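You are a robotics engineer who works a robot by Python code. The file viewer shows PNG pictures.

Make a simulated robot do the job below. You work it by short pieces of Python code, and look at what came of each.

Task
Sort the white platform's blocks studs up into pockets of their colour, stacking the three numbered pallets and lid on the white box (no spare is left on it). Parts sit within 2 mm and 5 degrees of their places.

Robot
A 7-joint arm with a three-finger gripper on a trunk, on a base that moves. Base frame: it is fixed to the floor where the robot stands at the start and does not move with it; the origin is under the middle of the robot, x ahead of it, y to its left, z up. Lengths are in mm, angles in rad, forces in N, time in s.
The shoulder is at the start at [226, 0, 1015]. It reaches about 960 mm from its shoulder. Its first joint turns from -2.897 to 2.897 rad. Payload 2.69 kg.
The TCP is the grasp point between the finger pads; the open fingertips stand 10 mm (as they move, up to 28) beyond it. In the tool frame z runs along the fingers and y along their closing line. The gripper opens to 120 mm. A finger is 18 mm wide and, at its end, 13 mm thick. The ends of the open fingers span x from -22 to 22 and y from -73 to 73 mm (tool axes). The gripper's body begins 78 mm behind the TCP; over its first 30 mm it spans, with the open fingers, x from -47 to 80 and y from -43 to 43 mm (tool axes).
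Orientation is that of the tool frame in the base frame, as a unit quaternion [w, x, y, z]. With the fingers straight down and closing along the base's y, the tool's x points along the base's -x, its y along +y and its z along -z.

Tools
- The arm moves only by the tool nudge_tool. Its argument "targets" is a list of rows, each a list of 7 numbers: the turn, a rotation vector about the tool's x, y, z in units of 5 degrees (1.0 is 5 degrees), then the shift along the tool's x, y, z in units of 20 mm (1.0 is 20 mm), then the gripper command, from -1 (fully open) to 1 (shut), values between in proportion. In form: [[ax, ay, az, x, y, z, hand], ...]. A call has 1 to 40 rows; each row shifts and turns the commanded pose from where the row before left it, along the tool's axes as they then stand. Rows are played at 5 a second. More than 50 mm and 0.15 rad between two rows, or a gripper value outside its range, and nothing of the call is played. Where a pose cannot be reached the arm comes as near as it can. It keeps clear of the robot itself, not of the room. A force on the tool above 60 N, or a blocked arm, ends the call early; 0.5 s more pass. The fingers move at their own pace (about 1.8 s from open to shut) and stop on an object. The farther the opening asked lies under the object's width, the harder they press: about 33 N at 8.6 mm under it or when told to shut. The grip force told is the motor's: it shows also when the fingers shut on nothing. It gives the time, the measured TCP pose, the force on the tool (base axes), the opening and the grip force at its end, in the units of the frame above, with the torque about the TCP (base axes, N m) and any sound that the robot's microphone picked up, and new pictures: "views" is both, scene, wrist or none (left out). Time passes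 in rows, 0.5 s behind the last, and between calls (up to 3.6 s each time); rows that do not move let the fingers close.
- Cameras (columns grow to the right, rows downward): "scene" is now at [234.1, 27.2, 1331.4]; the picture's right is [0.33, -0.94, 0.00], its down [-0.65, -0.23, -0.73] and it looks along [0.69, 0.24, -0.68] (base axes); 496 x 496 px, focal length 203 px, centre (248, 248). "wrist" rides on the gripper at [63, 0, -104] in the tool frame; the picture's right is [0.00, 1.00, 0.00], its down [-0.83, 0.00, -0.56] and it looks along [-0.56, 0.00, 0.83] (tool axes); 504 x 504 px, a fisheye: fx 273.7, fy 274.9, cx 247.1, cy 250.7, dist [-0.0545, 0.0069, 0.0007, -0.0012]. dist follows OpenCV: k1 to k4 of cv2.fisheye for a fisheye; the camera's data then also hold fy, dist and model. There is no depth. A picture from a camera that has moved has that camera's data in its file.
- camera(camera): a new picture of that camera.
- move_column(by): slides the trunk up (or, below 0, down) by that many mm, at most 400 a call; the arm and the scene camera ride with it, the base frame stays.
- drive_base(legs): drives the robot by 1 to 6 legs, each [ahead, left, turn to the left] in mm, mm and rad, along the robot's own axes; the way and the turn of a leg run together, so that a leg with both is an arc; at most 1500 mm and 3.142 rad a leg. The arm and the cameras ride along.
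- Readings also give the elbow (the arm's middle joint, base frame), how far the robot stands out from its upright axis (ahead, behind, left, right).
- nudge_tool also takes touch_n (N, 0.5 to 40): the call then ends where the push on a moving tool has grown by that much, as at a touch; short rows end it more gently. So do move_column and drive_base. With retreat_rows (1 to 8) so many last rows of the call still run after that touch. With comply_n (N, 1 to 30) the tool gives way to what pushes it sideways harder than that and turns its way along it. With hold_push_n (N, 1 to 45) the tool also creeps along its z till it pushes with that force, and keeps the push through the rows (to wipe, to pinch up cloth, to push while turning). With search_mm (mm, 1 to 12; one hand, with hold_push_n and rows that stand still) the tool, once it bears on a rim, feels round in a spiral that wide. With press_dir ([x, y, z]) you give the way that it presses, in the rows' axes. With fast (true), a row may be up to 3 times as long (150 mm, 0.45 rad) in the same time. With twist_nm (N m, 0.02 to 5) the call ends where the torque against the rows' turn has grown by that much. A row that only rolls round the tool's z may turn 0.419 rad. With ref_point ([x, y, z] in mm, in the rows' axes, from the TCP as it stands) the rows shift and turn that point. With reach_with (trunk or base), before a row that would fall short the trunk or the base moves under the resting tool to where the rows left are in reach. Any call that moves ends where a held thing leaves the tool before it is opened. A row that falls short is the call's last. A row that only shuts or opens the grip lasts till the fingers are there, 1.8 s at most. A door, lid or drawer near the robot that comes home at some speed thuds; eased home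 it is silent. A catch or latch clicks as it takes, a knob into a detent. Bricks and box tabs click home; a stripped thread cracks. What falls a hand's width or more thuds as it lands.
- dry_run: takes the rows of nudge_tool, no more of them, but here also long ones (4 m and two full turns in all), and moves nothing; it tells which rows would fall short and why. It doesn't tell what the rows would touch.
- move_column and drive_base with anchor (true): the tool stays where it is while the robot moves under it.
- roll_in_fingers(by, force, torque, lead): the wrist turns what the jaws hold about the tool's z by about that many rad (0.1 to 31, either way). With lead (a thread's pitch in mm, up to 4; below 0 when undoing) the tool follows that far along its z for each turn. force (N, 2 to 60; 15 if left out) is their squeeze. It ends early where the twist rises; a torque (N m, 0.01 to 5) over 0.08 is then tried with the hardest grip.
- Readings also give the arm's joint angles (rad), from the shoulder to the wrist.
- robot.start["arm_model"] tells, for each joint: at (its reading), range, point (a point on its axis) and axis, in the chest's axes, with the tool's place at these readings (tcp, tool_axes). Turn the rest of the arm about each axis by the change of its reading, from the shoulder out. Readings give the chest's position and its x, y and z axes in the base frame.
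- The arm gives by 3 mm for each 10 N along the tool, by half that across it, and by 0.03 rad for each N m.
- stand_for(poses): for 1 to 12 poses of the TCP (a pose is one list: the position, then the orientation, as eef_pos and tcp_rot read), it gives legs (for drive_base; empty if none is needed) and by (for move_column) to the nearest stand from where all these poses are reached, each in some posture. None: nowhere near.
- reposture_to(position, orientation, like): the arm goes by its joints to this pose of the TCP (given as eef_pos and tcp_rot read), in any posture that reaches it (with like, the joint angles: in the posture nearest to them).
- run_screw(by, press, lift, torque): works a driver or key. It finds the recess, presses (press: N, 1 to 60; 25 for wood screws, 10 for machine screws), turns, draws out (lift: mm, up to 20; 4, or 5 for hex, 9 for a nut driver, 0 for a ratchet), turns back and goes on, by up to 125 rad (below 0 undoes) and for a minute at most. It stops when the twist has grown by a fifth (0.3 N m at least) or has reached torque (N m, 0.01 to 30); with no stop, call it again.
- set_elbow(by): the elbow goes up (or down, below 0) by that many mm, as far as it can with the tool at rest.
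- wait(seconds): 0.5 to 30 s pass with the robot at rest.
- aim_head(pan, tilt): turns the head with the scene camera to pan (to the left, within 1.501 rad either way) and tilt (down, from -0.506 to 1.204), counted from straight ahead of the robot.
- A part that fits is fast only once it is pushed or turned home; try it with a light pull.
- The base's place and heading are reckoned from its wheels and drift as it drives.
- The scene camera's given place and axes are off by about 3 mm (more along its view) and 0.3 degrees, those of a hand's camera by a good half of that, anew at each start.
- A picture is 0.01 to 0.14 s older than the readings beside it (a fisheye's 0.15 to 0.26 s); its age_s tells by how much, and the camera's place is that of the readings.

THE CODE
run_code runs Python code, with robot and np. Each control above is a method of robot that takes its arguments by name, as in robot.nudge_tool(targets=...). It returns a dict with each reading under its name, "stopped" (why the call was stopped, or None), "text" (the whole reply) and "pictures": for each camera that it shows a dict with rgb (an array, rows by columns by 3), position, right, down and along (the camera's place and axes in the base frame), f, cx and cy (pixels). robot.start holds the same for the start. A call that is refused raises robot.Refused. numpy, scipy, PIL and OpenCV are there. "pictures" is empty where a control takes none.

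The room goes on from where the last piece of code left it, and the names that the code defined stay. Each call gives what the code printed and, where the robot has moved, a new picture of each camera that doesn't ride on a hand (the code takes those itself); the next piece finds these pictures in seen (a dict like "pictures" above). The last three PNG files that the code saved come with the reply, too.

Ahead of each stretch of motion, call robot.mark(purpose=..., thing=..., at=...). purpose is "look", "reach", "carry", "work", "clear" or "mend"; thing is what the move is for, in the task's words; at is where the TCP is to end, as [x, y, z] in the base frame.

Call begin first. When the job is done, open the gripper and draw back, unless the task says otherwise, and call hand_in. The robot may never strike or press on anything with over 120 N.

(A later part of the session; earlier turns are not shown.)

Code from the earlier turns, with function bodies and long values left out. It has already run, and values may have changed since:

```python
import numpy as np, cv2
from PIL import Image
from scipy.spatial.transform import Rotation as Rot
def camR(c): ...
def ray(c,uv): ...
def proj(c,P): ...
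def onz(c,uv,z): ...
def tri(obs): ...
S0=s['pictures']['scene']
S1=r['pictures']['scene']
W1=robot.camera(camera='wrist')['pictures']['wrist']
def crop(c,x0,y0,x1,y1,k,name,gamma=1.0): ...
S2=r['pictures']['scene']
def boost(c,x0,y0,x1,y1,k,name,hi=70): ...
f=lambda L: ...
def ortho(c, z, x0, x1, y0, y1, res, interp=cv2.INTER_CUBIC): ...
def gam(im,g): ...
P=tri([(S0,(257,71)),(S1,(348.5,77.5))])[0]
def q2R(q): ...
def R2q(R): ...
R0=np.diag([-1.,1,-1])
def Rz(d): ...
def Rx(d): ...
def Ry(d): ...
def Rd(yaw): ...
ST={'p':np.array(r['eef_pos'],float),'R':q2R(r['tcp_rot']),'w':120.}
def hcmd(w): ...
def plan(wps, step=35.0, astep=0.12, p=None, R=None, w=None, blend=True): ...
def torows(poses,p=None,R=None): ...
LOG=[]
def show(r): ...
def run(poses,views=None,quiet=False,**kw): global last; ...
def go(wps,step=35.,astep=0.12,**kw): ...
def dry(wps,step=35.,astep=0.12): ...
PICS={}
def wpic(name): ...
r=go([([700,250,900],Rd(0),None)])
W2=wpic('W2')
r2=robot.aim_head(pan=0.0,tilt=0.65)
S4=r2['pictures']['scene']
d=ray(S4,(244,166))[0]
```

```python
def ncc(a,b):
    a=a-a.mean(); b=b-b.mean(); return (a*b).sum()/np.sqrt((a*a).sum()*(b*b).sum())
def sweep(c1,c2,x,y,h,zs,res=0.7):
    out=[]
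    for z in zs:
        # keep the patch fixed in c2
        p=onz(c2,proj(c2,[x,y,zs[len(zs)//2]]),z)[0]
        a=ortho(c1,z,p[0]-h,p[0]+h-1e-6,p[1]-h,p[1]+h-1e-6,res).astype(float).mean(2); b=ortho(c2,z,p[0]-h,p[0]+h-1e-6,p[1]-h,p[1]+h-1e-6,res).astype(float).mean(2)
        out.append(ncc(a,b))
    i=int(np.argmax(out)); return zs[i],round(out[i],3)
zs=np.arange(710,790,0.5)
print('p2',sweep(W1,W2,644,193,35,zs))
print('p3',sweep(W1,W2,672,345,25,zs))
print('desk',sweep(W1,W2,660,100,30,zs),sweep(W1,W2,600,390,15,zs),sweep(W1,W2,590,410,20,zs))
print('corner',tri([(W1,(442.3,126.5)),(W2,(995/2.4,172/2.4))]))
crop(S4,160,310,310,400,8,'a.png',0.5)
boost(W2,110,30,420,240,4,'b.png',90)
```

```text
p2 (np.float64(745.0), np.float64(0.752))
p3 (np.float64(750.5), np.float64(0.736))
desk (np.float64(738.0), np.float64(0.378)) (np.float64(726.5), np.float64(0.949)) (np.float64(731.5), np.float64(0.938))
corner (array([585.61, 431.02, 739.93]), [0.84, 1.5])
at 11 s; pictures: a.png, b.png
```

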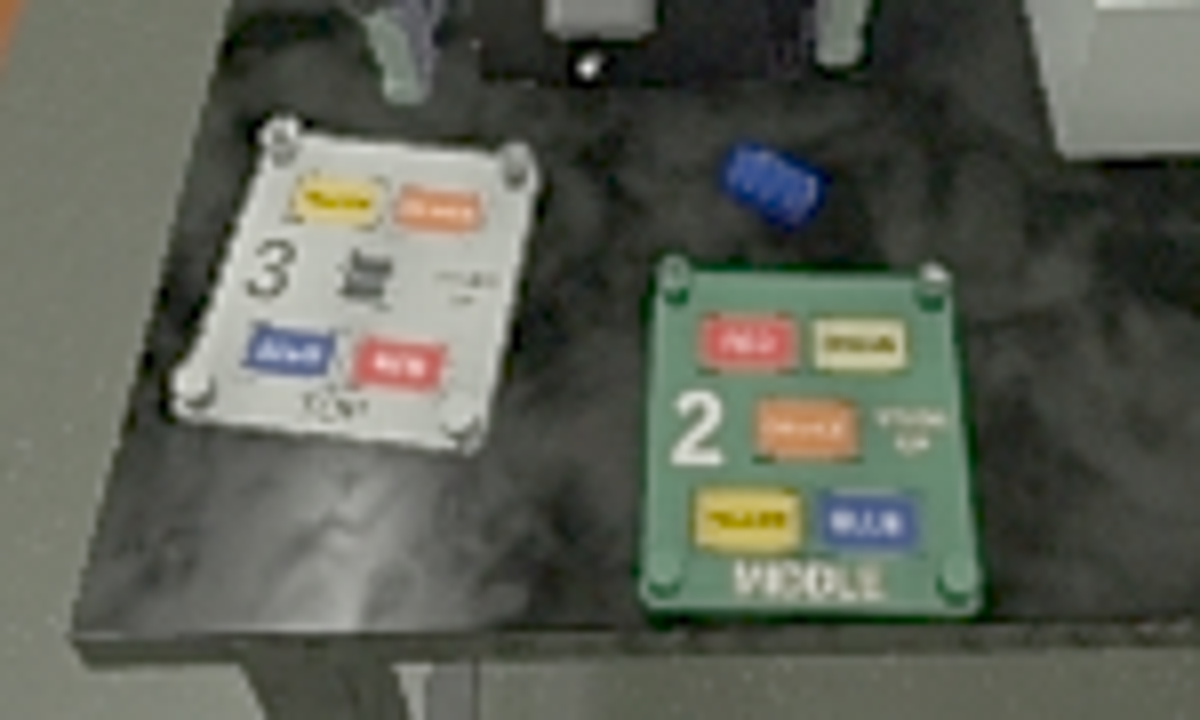

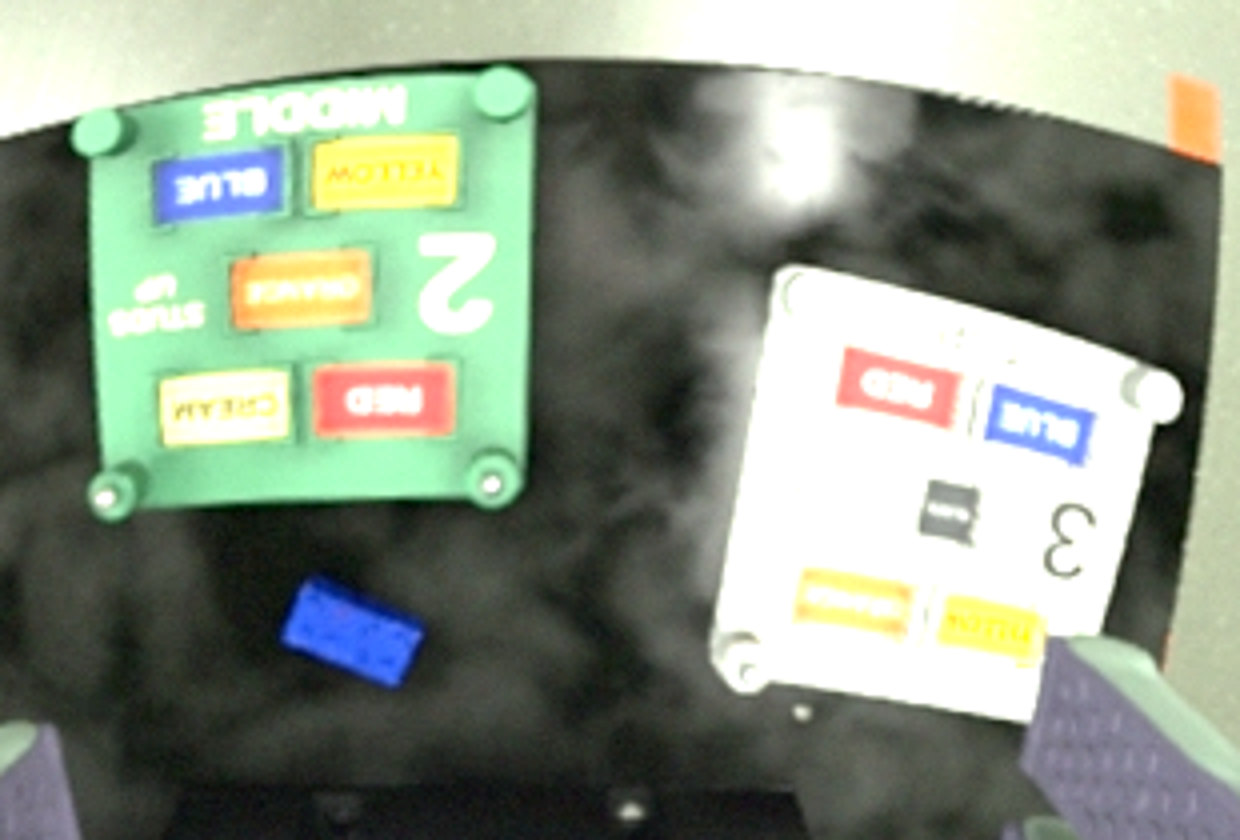

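```python
crop(S2,318,165,388,205,18,'a.png',0.65)
print(onz(S2,f([(370,180),(400,150),(520,182),(505,205),(430,175)]),750))
print('cup',onz(S2,f([(420,285)]),745),'yellow',onz(S2,f([(320,235)]),745))
Image.fromarray(gam(ortho(S2,750,560,1220,-1420,-760,0.7),0.6)).save('b.png')
```

```text
[[ 1058.6  -1242.88   750.  ]
 [ 1079.6  -1328.46   750.  ]
 [  968.51 -1342.66   750.  ]
 [  951.27 -1283.96   750.  ]
 [ 1029.62 -1295.12   750.  ]]
cup [[  919.53 -1092.4    745.  ]] yellow [[ 1026.53 -1114.99   745.  ]]
at 11 s; pictures: a.png, b.png
```

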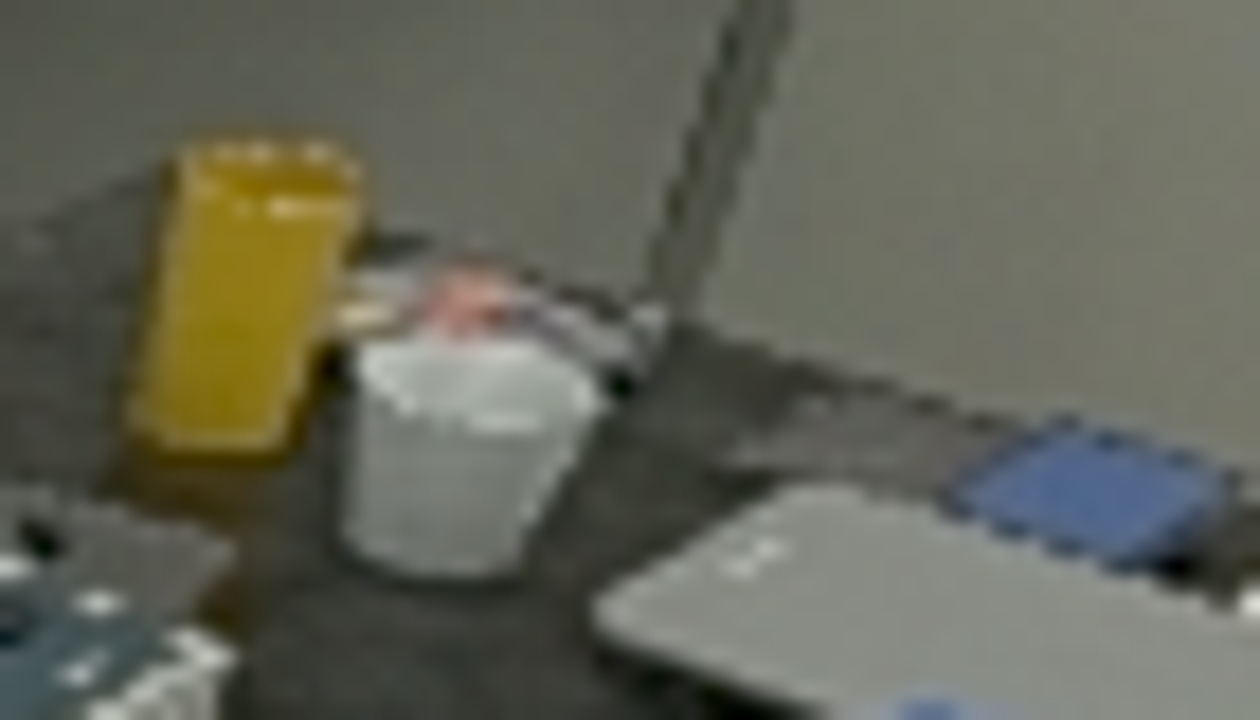

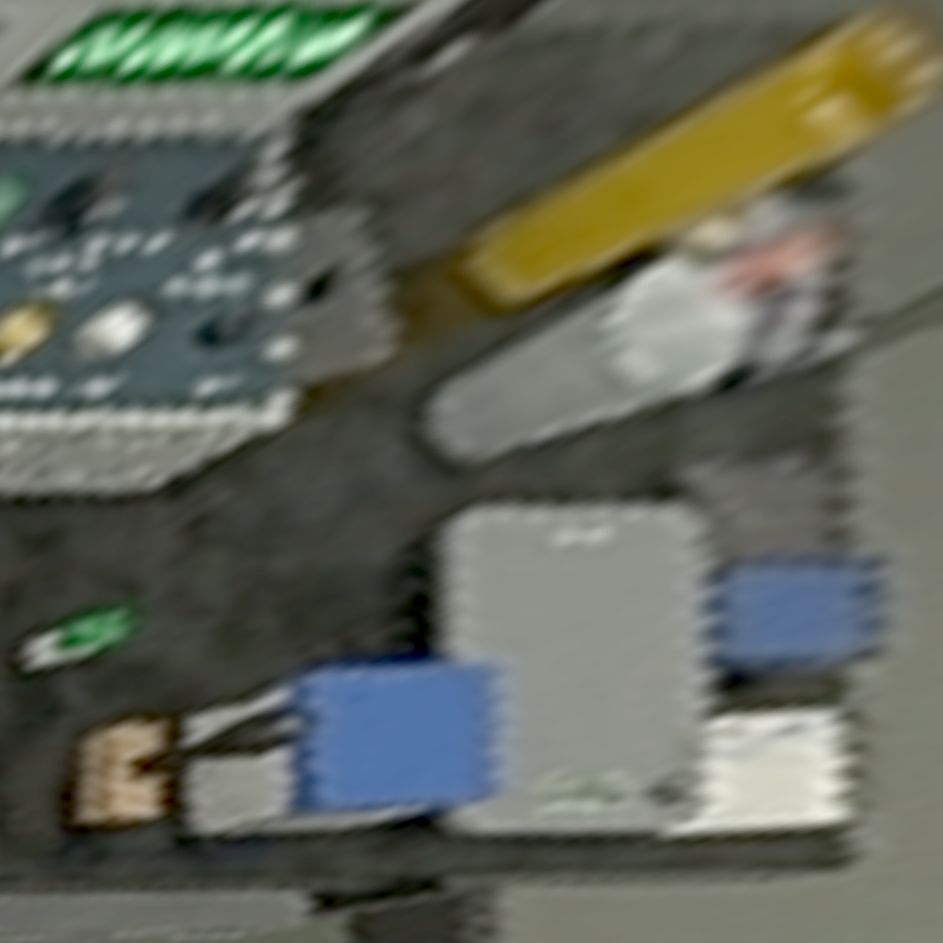

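```python
robot.mark(purpose='reach',thing='blocks on the white platform',at=[895,238,888])
r=go([([810,225,900],Rd(0),None)])
W3=wpic('W3')
r=go([([895,238,888],Rd(0),None)])
W4=wpic('W4')
crop(W3,110,150,400,380,4,'a.png',1.0)
crop(W4,80,60,420,380,3.5,'b.png',1.0)
```

```text
t 12.5 pos [810.9, 226.6, 898.9] err [ 0.9  1.6 -1.1] rot err [ 0.    0.23 -0.11] F [-0.4, -0.4, 0.9] w 120.1 g 0.1 stop None
   q [-1.016, 1.728, 1.347, 1.993, 1.332, 1.709, 2.129] elbow [595.6, 509.5, 1076.9] []
t 14.0 pos [894.9, 238.3, 888.3] err [-0.1  0.3  0.3] rot err [ 0.    0.11 -0.11] F [-0.5, 0.4, 0.7] w 120.1 g 0.0 stop None
   q [-0.883, 1.714, 1.419, 1.693, 1.407, 1.703, 2.309] elbow [632.5, 479.5, 1072.9] []
at 14 s; pictures: scene, a.png, b.png
```

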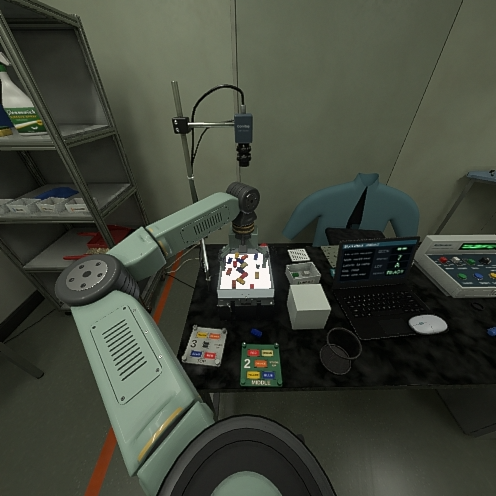

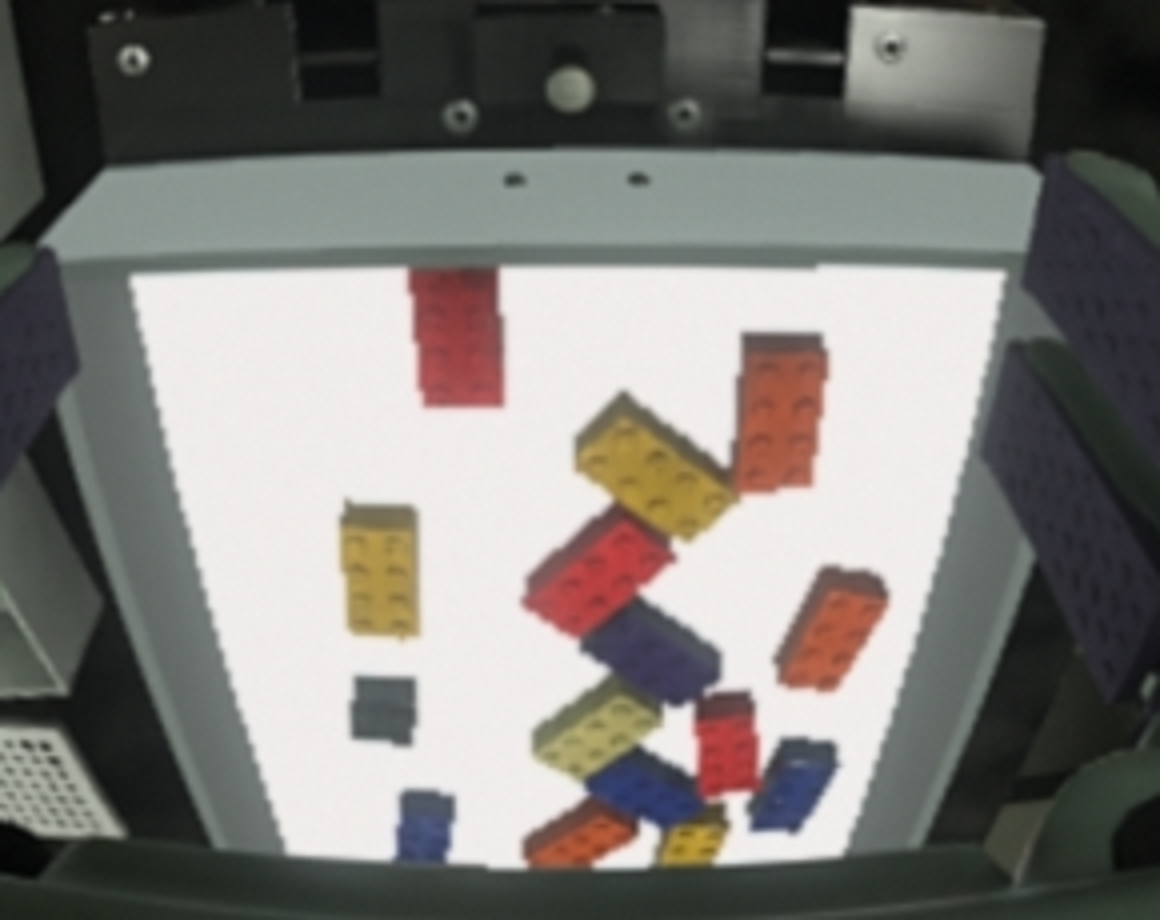

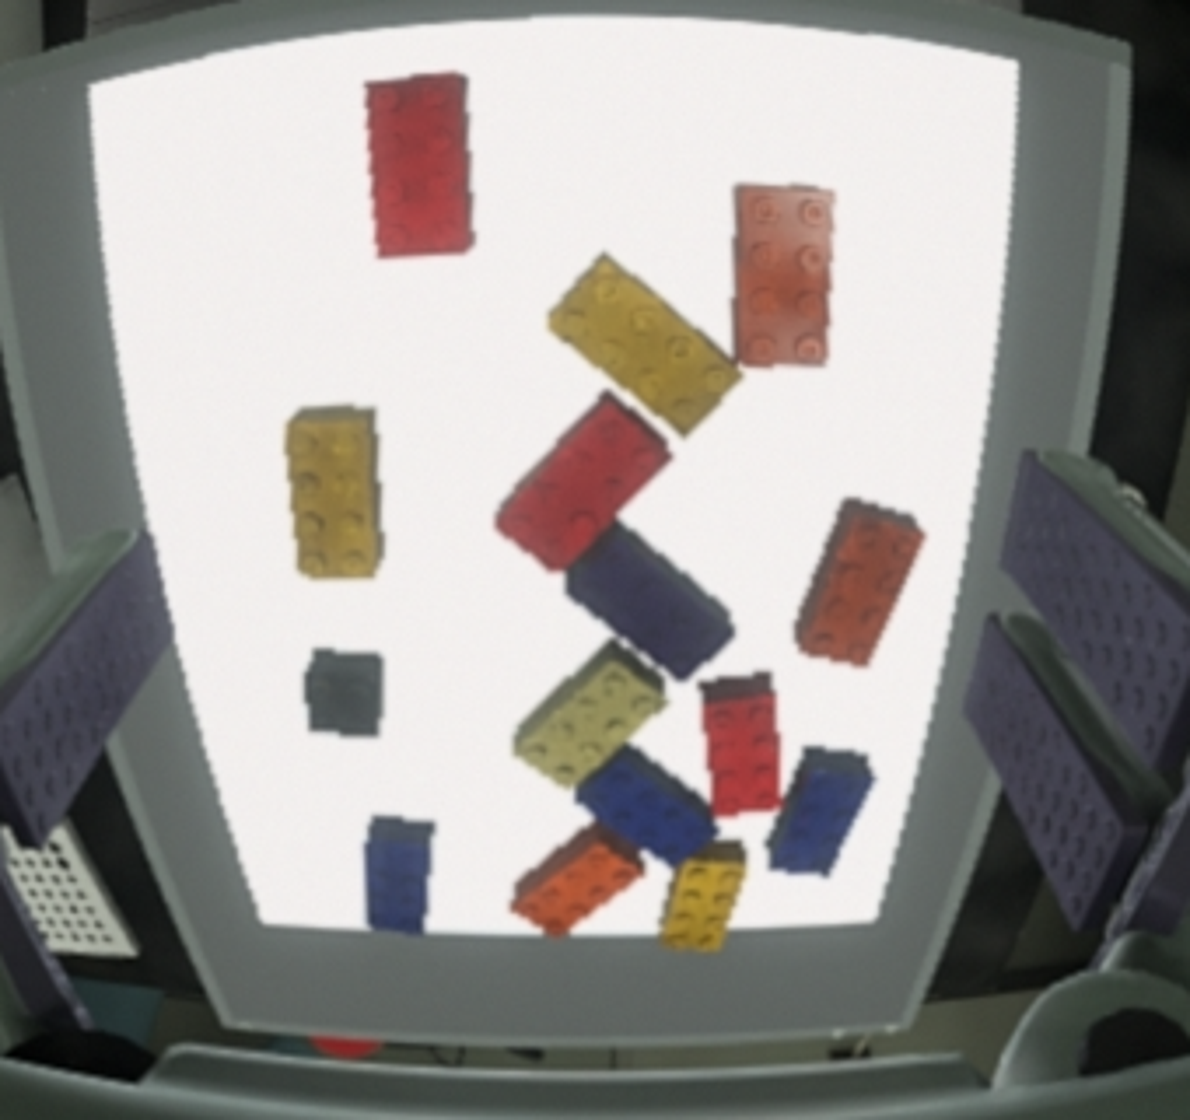

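```python
zs=np.arange(815,845,0.25)
for x,y in [(852,285),(862,258),(885,195),(920,305),(895,245)]:
    print(x,y,sweep(W3,W4,x,y,9,zs,0.4))
o=ortho(W4,831,800,1045,140,335,0.2)
def grid(o,x1,y1,res,step=10):
    o=o.copy()
    for x in np.arange(np.floor(x1/step)*step,x1-o.shape[0]*res,-step):
        rr=int(round((x1-x)/res)); cv2.line(o,(0,rr),(12,rr),(0,255,255),1); cv2.putText(o,str(int(x)),(14,rr+4),0,0.4,(0,200,255),1)
    for y in np.arange(np.floor(y1/step)*step,y1-o.shape[1]*res,-step):
        cc=int(round((y1-y)/res)); cv2.line(o,(cc,0),(cc,12),(0,255,255),1); cv2.putText(o,str(int(y)),(cc-12,24),0,0.4,(0,200,255),1)
    return o
Image.fromarray(grid(o,1045,335,0.2)).save('a.png')
```

```text
852 285 (np.float64(838.0), np.float64(0.768))
862 258 (np.float64(841.75), np.float64(0.742))
885 195 (np.float64(836.5), np.float64(0.842))
920 305 (np.float64(829.75), np.float64(0.936))
895 245 (np.float64(838.5), np.float64(0.596))
at 14 s; pictures: a.png
```

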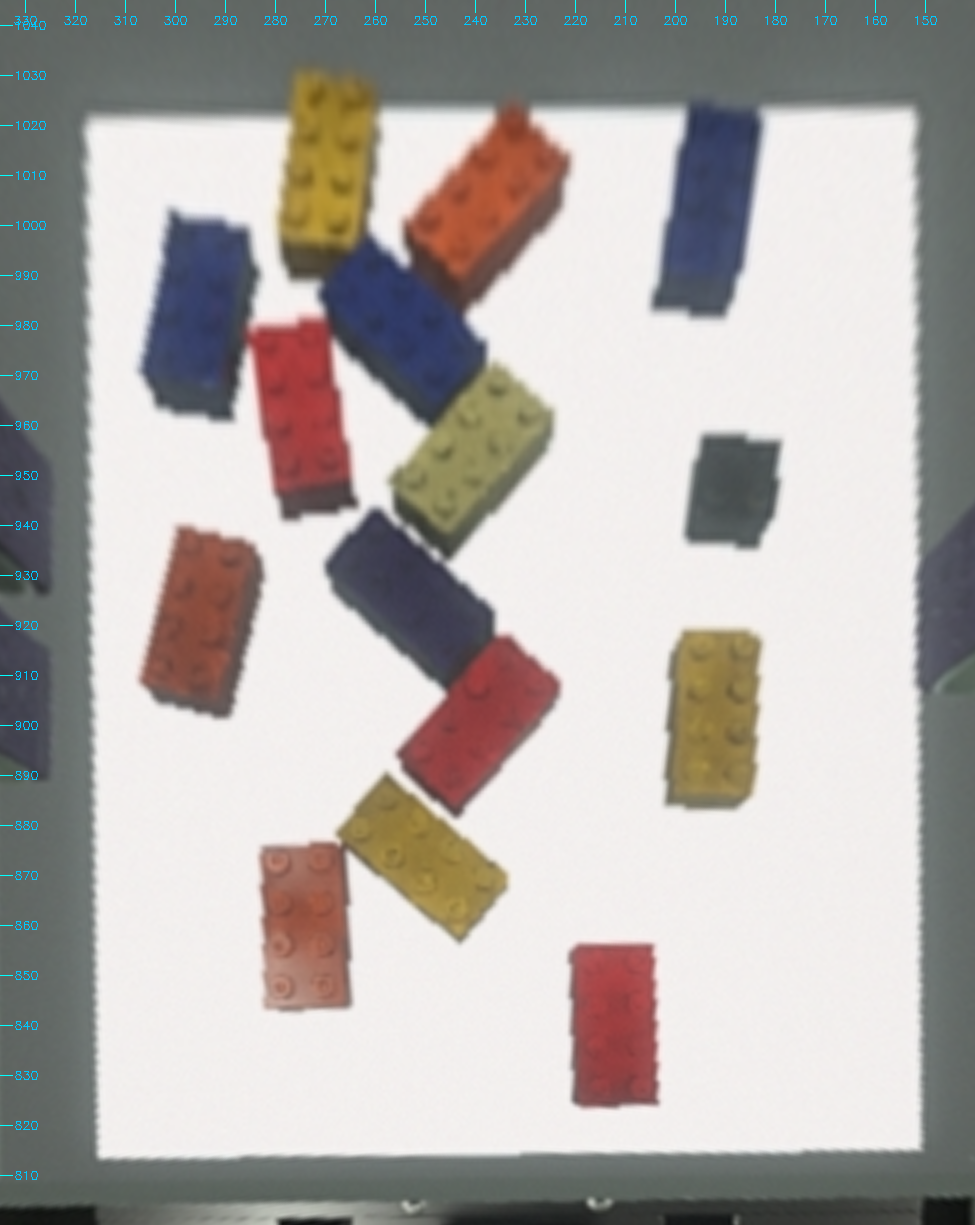

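```python
from scipy.optimize import least_squares
from scipy.spatial import ConvexHull
B={'R1':[840,212,0],'O1':[860,274,0],'Y1':[873,251,50],'R2':[899,239,-42],'P':[924,253,47],'Y2':[899,193,-3],'K':[945,189,-5],'O2':[919,295,-14],
   'C':[952,241,-42],'R3':[960,274,9],'B1':[981,296,-12],'B2':[977,254,48],'O3':[1001,238,-42],'Y3':[1008,270,-5],'B3':[1002,194,-9]}
def brickpts(x,y,yaw,z,n=4):
    L=n*8-0.2;W=15.8;H=9.6
    pts=[(a*L/2,b*W/2,c) for a in(-1,1) for b in(-1,1) for c in(0,H)]
    for i in (0,n-1):
        for j in(-4,4):
            for t in np.arange(8)*np.pi/4: pts.append(((i-(n-1)/2)*8+2.4*np.cos(t),j+2.4*np.sin(t),H+1.7))
    return np.array(pts)@Rz(yaw).T+[x,y,z]
def hullsd(uv,pts):
    h=ConvexHull(uv); return (pts@h.equations[:,:2].T+h.equations[:,2]).max(1)
def edgepts(c,thr=175,k=4):
    g=c['rgb'][...,2].astype(np.float32)
    G=cv2.resize(g,None,fx=k,fy=k,interpolation=cv2.INTER_LINEAR)
    cs,_=cv2.findContours((G>thr).astype(np.uint8),cv2.RETR_LIST,cv2.CHAIN_APPROX_NONE)
    p=np.vstack([q[:,0,:] for q in cs if len(q)>30]).astype(float)
    return ((p+0.5)/k-0.5)[::2]
def fitbricks(cs,B,z0,fitz=True,thr=150,tol=4,bias0=0.,fitbias=True):
    names=list(B); x=np.r_[np.array([B[n] for n in names],float).ravel(),z0,bias0]
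    E=[edgepts(c,thr) for c in cs]
    for it,tl in enumerate((tol,2.5,1.8)):
        sel=[]
        for c,e in zip(cs,E):
            D=np.array([hullsd(proj(c,brickpts(*x[3*i:3*i+3],x[-2],2 if n=='K' else 4)),e) for i,n in enumerate(names)])
            j=D.argmin(0); ok=np.abs(D.min(0))<tl
            sel.append([e[ok&(j==i)] for i in range(len(names))])
        def res(x):
            o=[]
            for c,sl in zip(cs,sel):
                for i,n in enumerate(names):
                    if len(sl[i]): o.append(hullsd(proj(c,brickpts(*x[3*i:3*i+3],x[-2],2 if n=='K' else 4)),sl[i])-x[-1])
            o.append([(x[-2]-z0)*(1e-3 if fitz else 1e3),(x[-1]-bias0)*(1e-3 if fitbias else 1e3)])
            return np.concatenate(o)
        so=least_squares(res,x,loss='soft_l1',f_scale=0.5,max_nfev=15); x=so.x
    return {n:x[3*i:3*i+3].copy() for i,n in enumerate(names)},x[-2],x[-1],np.sqrt(np.mean(so.fun**2))
print(W4['rgb'][100,250],W4['rgb'][110,200])
Bf,zf,bias,rms=fitbricks([W3,W4],B,824)
print(zf,bias,rms)
B4,z4,b4,rms4=fitbricks([W4],Bf,zf,fitz=False)
B3_,z3,b3,rms3=fitbricks([W3],Bf,zf,fitz=False)
print(b4,rms4,b3,rms3)
for n in B: print(n,Bf[n],B4[n]-Bf[n],B3_[n]-Bf[n])
def overlay(c,B,z,box,k,name):
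    x0,y0,x1,y1=box
    im=cv2.resize(c['rgb'][y0:y1,x0:x1],None,fx=k,fy=k,interpolation=cv2.INTER_CUBIC)
    for n,b in B.items():
        uv=(proj(c,brickpts(*b,z,2 if n=='K' else 4)[:8])-[x0,y0]+0.5)*k-0.5
        for i,j in [(0,2),(2,6),(6,4),(4,0),(1,3),(3,7),(7,5),(5,1),(0,1),(2,3),(4,5),(6,7)]:
            cv2.line(im,tuple(np.round(uv[i]).astype(int)),tuple(np.round(uv[j]).astype(int)),(0,255,0),1,cv2.LINE_AA)
        cv2.putText(im,n,tuple(uv.mean(0).astype(int)),0,0.6,(255,255,255),2)
    Image.fromarray(im).save(name)
overlay(W4,Bf,zf,(140,70,360,350),4,'a.png')
```

```text
[243 239 238] [154  64  65]
825.1269693522581 -0.34421342475117356 0.6260843507338427
-0.38035314204917176 0.3299190051921554 -0.4864690701606498 0.39887506560764513
R1 [839.83 212.3    1.35] [-0.01  0.02  0.05] [ 5.01 -2.05  0.67]
O1 [859.37 273.85   2.05] [-0.01  0.   -0.02] [ 5.43 -2.24 -1.02]
Y1 [873.21 250.49  50.39] [-0.05 -0.05 -0.07] [ 5.06 -2.03  0.72]
R2 [899.97 239.36 -41.  ] [-0.03  0.    0.05] [ 5.1  -2.13  0.33]
P [925.46 252.9   48.13] [0.   0.02 0.06] [ 5.1  -2.31 -0.6 ]
Y2 [901.19 192.29  -2.64] [-0.01  0.14  0.22] [ 5.04 -1.9  -0.18]
K [947.41 188.13  -8.49] [-0.02  0.21  1.04] [ 4.94 -1.98  1.82]
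O2 [920.63 294.49 -14.1 ] [0.04 0.14 0.4 ] [ 5.06 -2.29  0.43]
C [953.   240.92 -41.39] [-0.05 -0.03 -0.1 ] [ 4.84 -2.17  0.08]
R3 [961.65 274.52   9.39] [-0.03 -0.01  0.06] [ 4.67 -2.24  1.15]
B1 [981.81 294.92 -10.64] [-0.03  0.13  0.33] [ 4.74 -2.43  0.71]
B2 [978.23 254.28  46.93] [ 0.    0.   -0.01] [-0.8  -5.7   2.91]
O3 [1003.65  237.87  -41.25] [-0.22 -0.02 -0.34] [ 5.   -2.46 -1.41]
Y3 [1009.32  269.24   -8.56] [0.06 0.14 0.94] [ 4.68 -2.31 -0.06]
B3 [1003.3   193.     -8.93] [-0.03  0.2  -0.38] [ 4.99 -1.91 -0.21]
at 14 s; pictures: a.png
```

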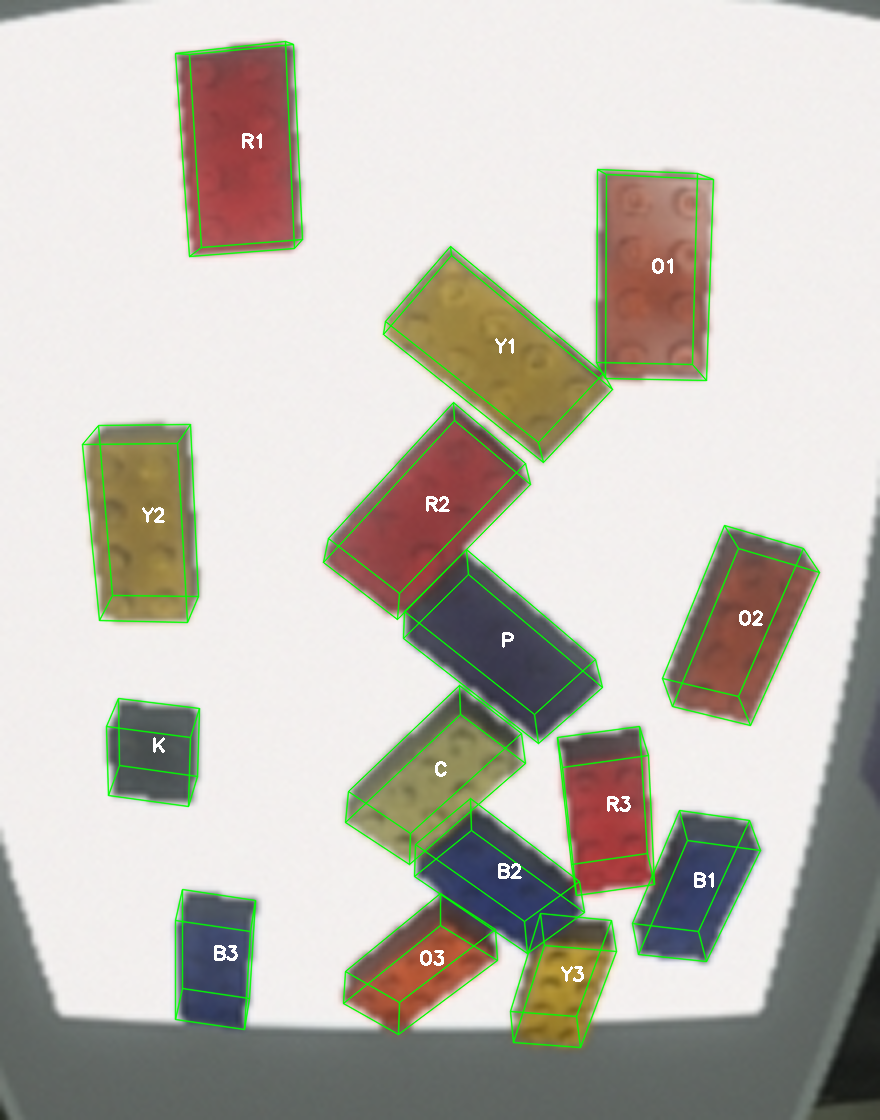

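```python
rr=robot.camera(camera='wrist'); print(rr['text']); print({k:v for k,v in rr.items() if k!='pictures'})
W5=wpic('W5')
for c in (W3,W4,W5): print(c['position'],c['along']*100,c['right']*100,c['age_s'],c['tcp'])
B5,z5,b5,rms5=fitbricks([W5],Bf,zf,fitz=False)
print(b5,rms5,np.mean([B5[n]-B4[n] for n in B],0))
for c,Bx in ((W5,B5),(W4,B4),(W3,{n:Bf[n]+[5,-2.1,0] for n in B})):
    o=fitbricks([c],Bx,zf,fitz=True); print(o[1:])
```

```text
taken
{'stopped': None, 'text': 'taken', 'taken': ''}
[ 746.9  227.1 1004.5] [ 55.27  -0.02 -83.33] [  0.03 100.    -0.  ] 0.231 [810.9 226.6 898.9]
[831.9 240.  994.1] [ 55.4    0.13 -83.25] [ -0.11 100.     0.09] 0.211 [894.9 238.3 888.3]
[831.9 240.  994.1] [ 55.4    0.13 -83.25] [ -0.11 100.     0.09] 0.211 [894.9 238.3 888.3]
-0.46642698203613425 0.3389292331794633 [-0.    0.   -0.02]
(np.float64(826.9126883498533), np.float64(-0.640583742941442), np.float64(0.33605666032518766))
(np.float64(826.7964255035164), np.float64(-0.5427367972447695), np.float64(0.33081511909421213))
(np.float64(821.4344474221273), np.float64(-0.24023459009210799), np.float64(0.35719611514190275))
at 14 s; pictures: none, as the robot has not moved
```

```python
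print(np.abs(W5['rgb'].astype(int)-W4['rgb']).mean())
last=robot.wait(seconds=0.6); print(last['text'])
W6=wpic('W6'); c=W6
print(c['position'],c['along']*100,c['right']*100,c['age_s'],c['tcp'])
B6,z6,b6,rms6=fitbricks([W6],Bf,zf,fitz=False)
print(b6,rms6,np.mean([B6[n]-B4[n] for n in B],0))
for l in LOG: print(l['time'],l['robot x, y, heading'],l['chest position'],l['chest axes'])
```

```text
3.8503296380280507
time: 14.6
eef_pos: [895.0, 238.3, 888.4]
tcp_rot: [0.001, 0.002, 1.0, 0.0]
contact_force: [0.3, -0.1, 0.4]
mean force: [-0.01, 0.26, -0.22]
torque: [-0.01, -0.04, -0.03]
width: 120.1
gripper_force: 0.0
joint angles: [-0.883, 1.714, 1.419, 1.696, 1.408, 1.702, 2.307]
elbow: [632.5, 479.5, 1072.9]
trunk travel left (down, up): [-592.0, 21.0]
robot x, y, heading: [149.5, 226.2, -0.004]
stands out: [795.0, 306.0, 320.0, 306.0]
chest position: [277.6, 228.6, 1014.0]
chest axes: [[1.0, -0.0032, 0.0], [0.0032, 1.0, 0.0], [0.0, 0.0, 1.0]]
head pan, tilt: [0.002, 0.649]
[831.8 239.1 993.7] [ 55.6    0.11 -83.12] [ -0.21 100.    -0.01] 0.21 [895.  238.3 888.4]
-0.3514192397033579 0.3309346692203061 [-1.15 -0.81  0.04]
9.2 [149.5, 226.2, -0.004] [277.6, 228.6, 1014.0] [[1.0, -0.0032, 0.0], [0.0032, 1.0, 0.0], [0.0, 0.0, 1.0]]
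12.5 [149.5, 226.2, -0.004] [277.6, 228.6, 1014.0] [[1.0, -0.0031, 0.0], [0.0031, 1.0, 0.0], [0.0, 0.0, 1.0]]
14.0 [149.5, 226.2, -0.004] [277.6, 228.6, 1014.0] [[1.0, -0.0032, 0.0001], [0.0032, 1.0, 0.0], [-0.0001, 0.0, 1.0]]
at 15 s; pictures: scene
```

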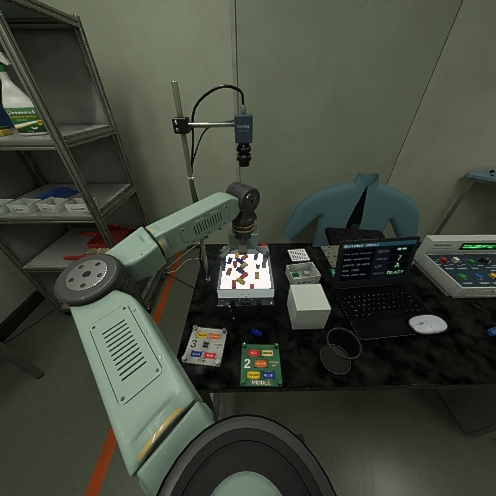

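```python
Bp=dict(B6); ZF=825.
e=edgepts(W6,190); Pw=onz(W6,e,ZF)
for nm,m,ax in [('near',(Pw[:,0]<820)&(Pw[:,1]>160)&(Pw[:,1]<305),0),('far',(Pw[:,0]>1024)&(((Pw[:,1]>155)&(Pw[:,1]<178))|((Pw[:,1]>285)&(Pw[:,1]<312))|((Pw[:,1]>205)&(Pw[:,1]<222))),0),('left',(Pw[:,1]>314)&(Pw[:,0]>825)&(Pw[:,0]<1015),1),('right',(Pw[:,1]<155)&(Pw[:,0]>825)&(Pw[:,0]<1015),1)]:
    q=Pw[m]; k=np.polyfit(q[:,1-ax]-(920 if ax else 235),q[:,ax],1); print(nm,k[1].round(2),k[0].round(4))
o=ortho(W6,860,790,1050,130,340,0.25); Image.fromarray(grid(o,1050,340,0.25)).save('a.png')
avg=np.mean([robot.camera(camera='wrist')['pictures']['wrist']['rgb'].astype(float) for _ in range(6)],0)
c=dict(W6); c['rgb']=np.clip((avg-35)*2.6,0,255).astype(np.uint8)
Image.fromarray(ortho(c,835,890,1035,170,315,0.14)).save('b.png')
for n,b in Bp.items():
    uv=proj(W6,[b[0],b[1],835]); u,v=np.round(uv).astype(int); print(n,b,avg[v-3:v+4,u-3:u+4].mean((0,1)).round())
```

```text
near 809.85 -0.1
far 1027.5 -0.0162
left 339.66 0.4872
right 147.91 0.0093
R1 [839.08 211.45   1.61] [163.  66.  67.]
O1 [858.51 272.87   1.52] [159.  91.  73.]
Y1 [872.27 249.53  50.25] [154. 130.  62.]
R2 [898.93 238.55 -41.06] [145.  63.  65.]
P [924.3  252.    48.23] [61. 61. 80.]
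Y2 [900.24 191.72  -2.32] [145. 122.  67.]
K [946.38 187.69  -7.25] [77. 83. 84.]
O2 [919.58 293.71 -13.68] [141.  80.  64.]
C [951.82 240.15 -41.17] [151. 146.  93.]
R3 [960.39 273.59   9.14] [171.  61.  62.]
B1 [980.3  294.06 -10.36] [ 58.  68. 112.]
B2 [976.93 253.53  47.36] [ 49.  59. 103.]
O3 [1001.85  237.28  -41.39] [184.  89.  58.]
Y3 [1007.74  268.47   -7.14] [162. 133.  48.]
B3 [1002.06  192.65   -9.75] [ 61.  69. 103.]
at 15 s; pictures: a.png, b.png
```

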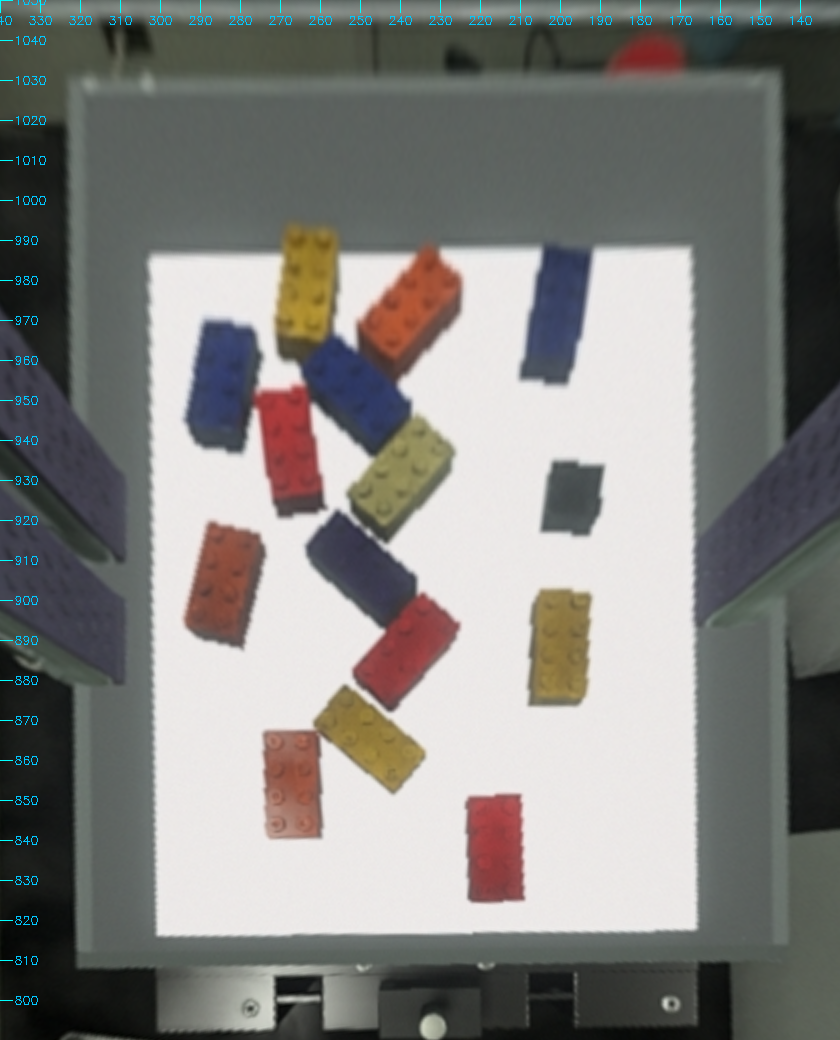

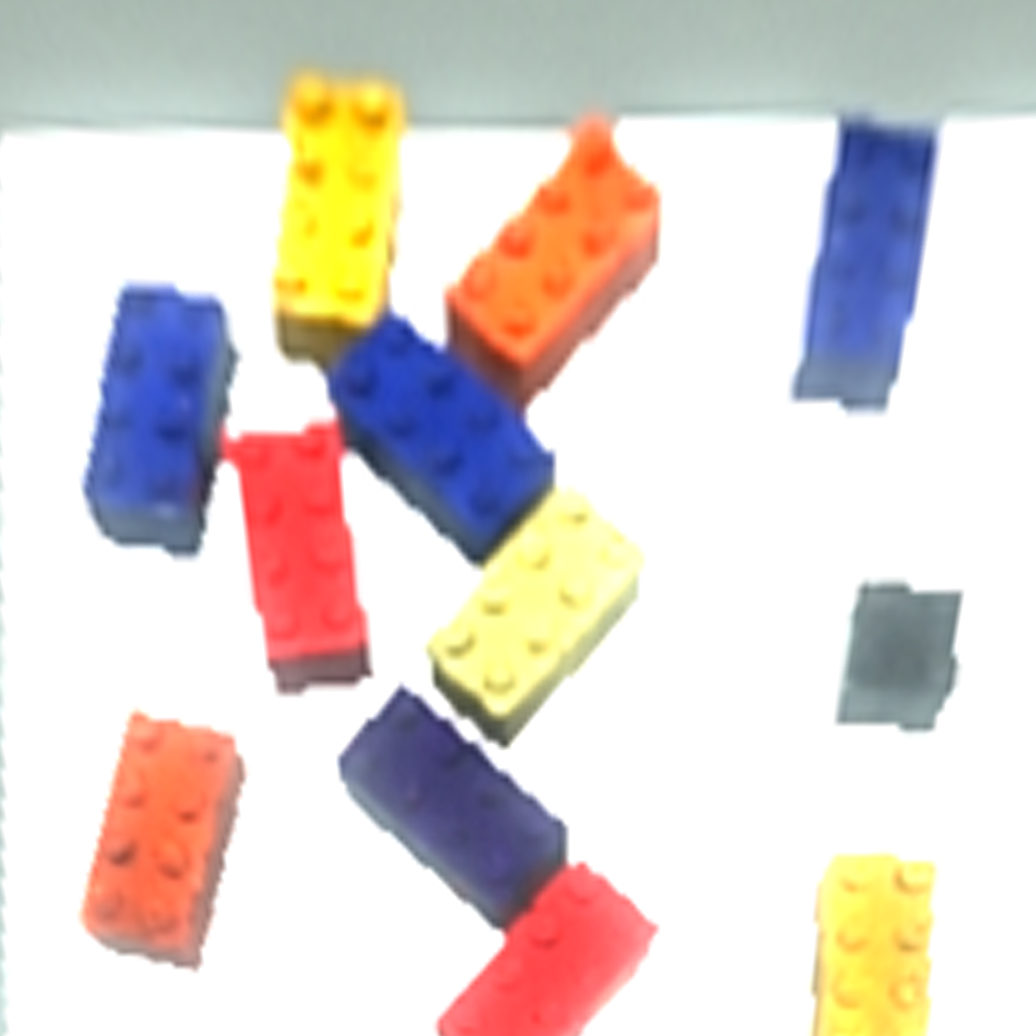

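```python
def rect(cx,cy,yaw,x0,x1,y0,y1):
    return np.array([[x0,y0],[x1,y0],[x1,y1],[x0,y1]])@Rz(yaw)[:2,:2].T+[cx,cy]
def pdist(A,Bq):
    best=-1e9
    for P_,Q_ in((A,Bq),(Bq,A)):
        for i in range(4):
            e=P_[(i+1)%4]-P_[i]; n=np.array([e[1],-e[0]])/np.linalg.norm(e)
            best=max(best,((Q_-P_[i])@n).min())
    return best
def brect(n,b):
    L=7.9 if n=='K' else 15.9
    return rect(b[0],b[1],b[2],-L,L,-7.9,7.9)
WALL=rect(920,233.2,0.5,-107.5,107.5,-85.3,85.3)
def walld(A):
    return min((-((A-WALL[i])@(lambda e:np.array([e[1],-e[0]])/np.linalg.norm(e))(WALL[(i+1)%4]-WALL[i]))).min() for i in range(4))
def fingers(cx,cy,yaw,w,t=13):
    # hand yaw 0: two fingers on base +y
    return [rect(cx,cy,yaw,-9,9,-w/2-t,-w/2),rect(cx,cy,yaw,4,22,w/2,w/2+t),rect(cx,cy,yaw,-22,-4,w/2,w/2+t)]
def gripopts(n,Bs,tw=16):
    b=Bs[n]; out=[]
    for k in range(4):
        yaw=b[2]+90*k; wd=15.8 if (k%2==0 or n=='K') else 31.8
        offs=np.arange(-7,7.1,1) if (k%2==0 and n!='K') else [0]
        for o in offs:
            c=b[:2]+o*Rz(yaw)[:2,0]
            cl=min([pdist(F,brect(m,Bs[m])) for F in fingers(*c,yaw,wd) for m in Bs if m!=n]+[50])
            cw=min(walld(F) for F in fingers(*c,yaw,wd,tw))
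            out.append((k,o,round(min(cl,cw),1),round(cl,1),round(cw,1)))
    return out
def summary(Bs):
    for n in Bs:
        o=gripopts(n,Bs); s=f'{n:3s} yaw {Bs[n][2]:6.1f} '
        for k in range(4):
            q=[x for x in o if x[0]==k]; z=[x for x in q if x[1]==0][0]; bst=max(q,key=lambda x:x[2]-0.05*abs(x[1]))
            s+=f'| k{k}: {z[2]:5.1f}'+(f' (off {bst[1]:+.0f}: {bst[2]:5.1f})' if len(q)>1 else '')
        print(s)
summary(Bp)
print()
summary({n:b for n,b in Bp.items() if n not in('R1','Y2','K','B3','O2','O1')})
```

```text
R1  yaw    1.6 | k0:   3.9 (off +0:   3.9)| k1:  -5.9| k2:   4.5 (off -5:   9.5)| k3:  -5.7
O1  yaw    1.5 | k0:  -3.0 (off -7:   2.3)| k1:  -2.5| k2: -12.7 (off +7:  -7.5)| k3: -12.8
Y1  yaw   50.2 | k0: -12.6 (off -7:  -9.3)| k1:   1.0| k2:  -9.4 (off -5:  -8.5)| k3:  -8.8
R2  yaw  -41.1 | k0: -10.1 (off +7:  -7.1)| k1:  -9.8| k2:  -6.8 (off +2:  -4.9)| k3:  -9.5
P   yaw   48.2 | k0:  -7.6 (off -2:  -5.6)| k1:  -9.9| k2:  -8.5 (off -7:  -6.3)| k3: -10.1
Y2  yaw   -2.3 | k0:   9.7 (off +0:   9.7)| k1:   8.8| k2:   9.7 (off +0:   9.7)| k3:   8.8
K   yaw   -7.2 | k0:   9.1| k1:   8.9| k2:   7.8| k3:   8.9
O2  yaw  -13.7 | k0:  -3.8 (off +7:  -2.1)| k1:  -4.4| k2:  -0.6 (off -4:   0.4)| k3:  -2.2
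C   yaw  -41.2 | k0: -10.4 (off +7:  -6.8)| k1:  -8.5| k2:  -7.2 (off +3:  -4.4)| k3:  -8.4
R3  yaw    9.1 | k0: -11.2 (off -7:  -8.9)| k1:  -7.2| k2: -12.2 (off +7:  -7.8)| k3: -14.6
B1  yaw  -10.4 | k0:  -8.4 (off +7:  -1.8)| k1:  -6.3| k2:  -9.2 (off +7:  -6.9)| k3:  -9.5
B2  yaw   47.4 | k0: -11.2 (off +7:  -7.6)| k1: -11.3| k2:  -7.6 (off +0:  -7.6)| k3: -10.5
O3  yaw  -41.4 | k0:  -6.7 (off -1:  -6.4)| k1: -10.2| k2:  -0.4 (off -2:   1.5)| k3: -12.8
Y3  yaw   -7.1 | k0:  -7.5 (off +1:  -6.5)| k1: -15.9| k2:  -8.7 (off -4:  -5.3)| k3: -15.1
B3  yaw   -9.8 | k0:  -0.1 (off -7:   6.8)| k1:  -7.2| k2:   5.5 (off +3:   8.0)| k3:  -9.5

Y1  yaw   50.2 | k0:  -8.1 (off -7:  -1.1)| k1:   2.8| k2:  -9.4 (off -7:  -5.9)| k3:  -1.0
R2  yaw  -41.1 | k0: -10.1 (off +7:  -7.1)| k1:  -9.8| k2:  -6.8 (off +2:  -4.9)| k3:  -9.5
P   yaw   48.2 | k0:  -7.6 (off -2:  -5.6)| k1:  -9.9| k2:  -8.5 (off -7:  -6.3)| k3: -10.1
C   yaw  -41.2 | k0: -10.4 (off +7:  -6.8)| k1:  -8.5| k2:  -7.2 (off +3:  -4.4)| k3:  -8.4
R3  yaw    9.1 | k0: -11.2 (off -7:  -8.9)| k1:  -7.2| k2: -12.2 (off +7:  -7.8)| k3: -14.6
B1  yaw  -10.4 | k0:  -8.4 (off +7:  -1.8)| k1:  -6.3| k2:  -9.2 (off +7:  -6.9)| k3:  -9.5
B2  yaw   47.4 | k0: -11.2 (off +7:  -7.6)| k1: -11.3| k2:  -7.6 (off +0:  -7.6)| k3: -10.5
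O3  yaw  -41.4 | k0:  -6.7 (off -1:  -6.4)| k1: -10.2| k2:  -0.4 (off -2:   1.5)| k3: -12.8
Y3  yaw   -7.1 | k0:  -7.5 (off +1:  -6.5)| k1: -15.9| k2:  -8.7 (off -4:  -5.3)| k3: -15.1
at 15 s; pictures: none, as the robot has not moved
```

```python
_plan=plan
def plan(wps,step=35.,astep=0.12,p=None,R=None,w=None,hold=0):
    # the width of a leg is ordered at its start (the fingers have their own pace)
    p=ST['p'] if p is None else p; R=ST['R'] if R is None else R; w=ST['w'] if w is None else w
    Ps=[np.array(p,float)];Rs=[R];Ws=[w]
    for a,b,c in wps:
        Ps.append(Ps[-1] if a is None else np.array(a,float)); Rs.append(Rs[-1] if b is None else b); Ws.append(Ws[-1] if c is None else c)
    steps=np.broadcast_to(step,(len(wps),))
    L=[max(np.linalg.norm(Ps[i+1]-Ps[i])/steps[i],np.linalg.norm(Rot.from_matrix(Rs[i].T@Rs[i+1]).as_rotvec())/astep,1e-3) for i in range(len(wps))]
    cum=np.r_[0,np.cumsum(L)]; T=cum[-1]
    n=int(np.ceil(T+1.6)) if T>2.2 else (int(np.ceil(T+0.9)) if T>0.5 else 1)
    v=np.ones(n)
    if n>=5: v[0]=v[-1]=0.45; v[1]=v[-2]=0.8
    elif n>=3: v[0]=v[-1]=0.55
    s=np.cumsum(v)/v.sum()*T; out=[]
    for x in s:
        i=max(min(np.searchsorted(cum,x-1e-9)-1,len(L)-1),0); u=np.clip((x-cum[i])/L[i],0,1)
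        out.append((Ps[i]+(Ps[i+1]-Ps[i])*u,Rs[i]@Rot.from_rotvec(Rot.from_matrix(Rs[i].T@Rs[i+1]).as_rotvec()*u).as_matrix(),Ws[i+1]))
    return out+[out[-1]]*hold
def go(wps,step=35.,astep=0.12,hold=0,**kw): return run(plan(wps,step,astep,hold=hold),**kw)
def wpic(name,wait=0.5):
    global last
    if wait: last=robot.wait(seconds=wait)
    c=dict(robot.camera(camera='wrist')['pictures']['wrist']); c['tcp']=np.array(last['eef_pos'],float); c['Rt']=q2R(last['tcp_rot']); c['w']=last['width']; c['cmd']=(ST['p'].copy(),ST['R'].copy()); PICS[name]=c; return c
b=Bp['Y2']
robot.mark(purpose='reach',thing='yellow block',at=[b[0],b[1],858])
r=go([([b[0],b[1],888],Rd(b[2]),26)],step=8)
W7=wpic('W7'); show(last)
crop(W7,100,110,400,380,4,'a.png',0.8)
```

```text
t 16.4 pos [900.9, 193.5, 889.1] err [0.66 1.78 1.1 ] rot err [0.12 0.11 0.14] F [0.0, -0.7, 0.8] w 26.1 g 0.1 stop None
   q [-0.784, 1.723, 1.429, 1.669, 1.405, 1.698, 2.271] elbow [653.6, 452.1, 1074.7] []
t 16.9 pos [900.8, 193.7, 889.2] err [0.56 1.98 1.2 ] rot err [ 0.11 -0.12  0.14] F [0.3, 0.4, 0.3] w 26.1 g 0.0 stop None
   q [-0.785, 1.723, 1.428, 1.669, 1.405, 1.696, 2.271] elbow [653.5, 451.3, 1073.9] []
at 17 s; pictures: scene, a.png
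```

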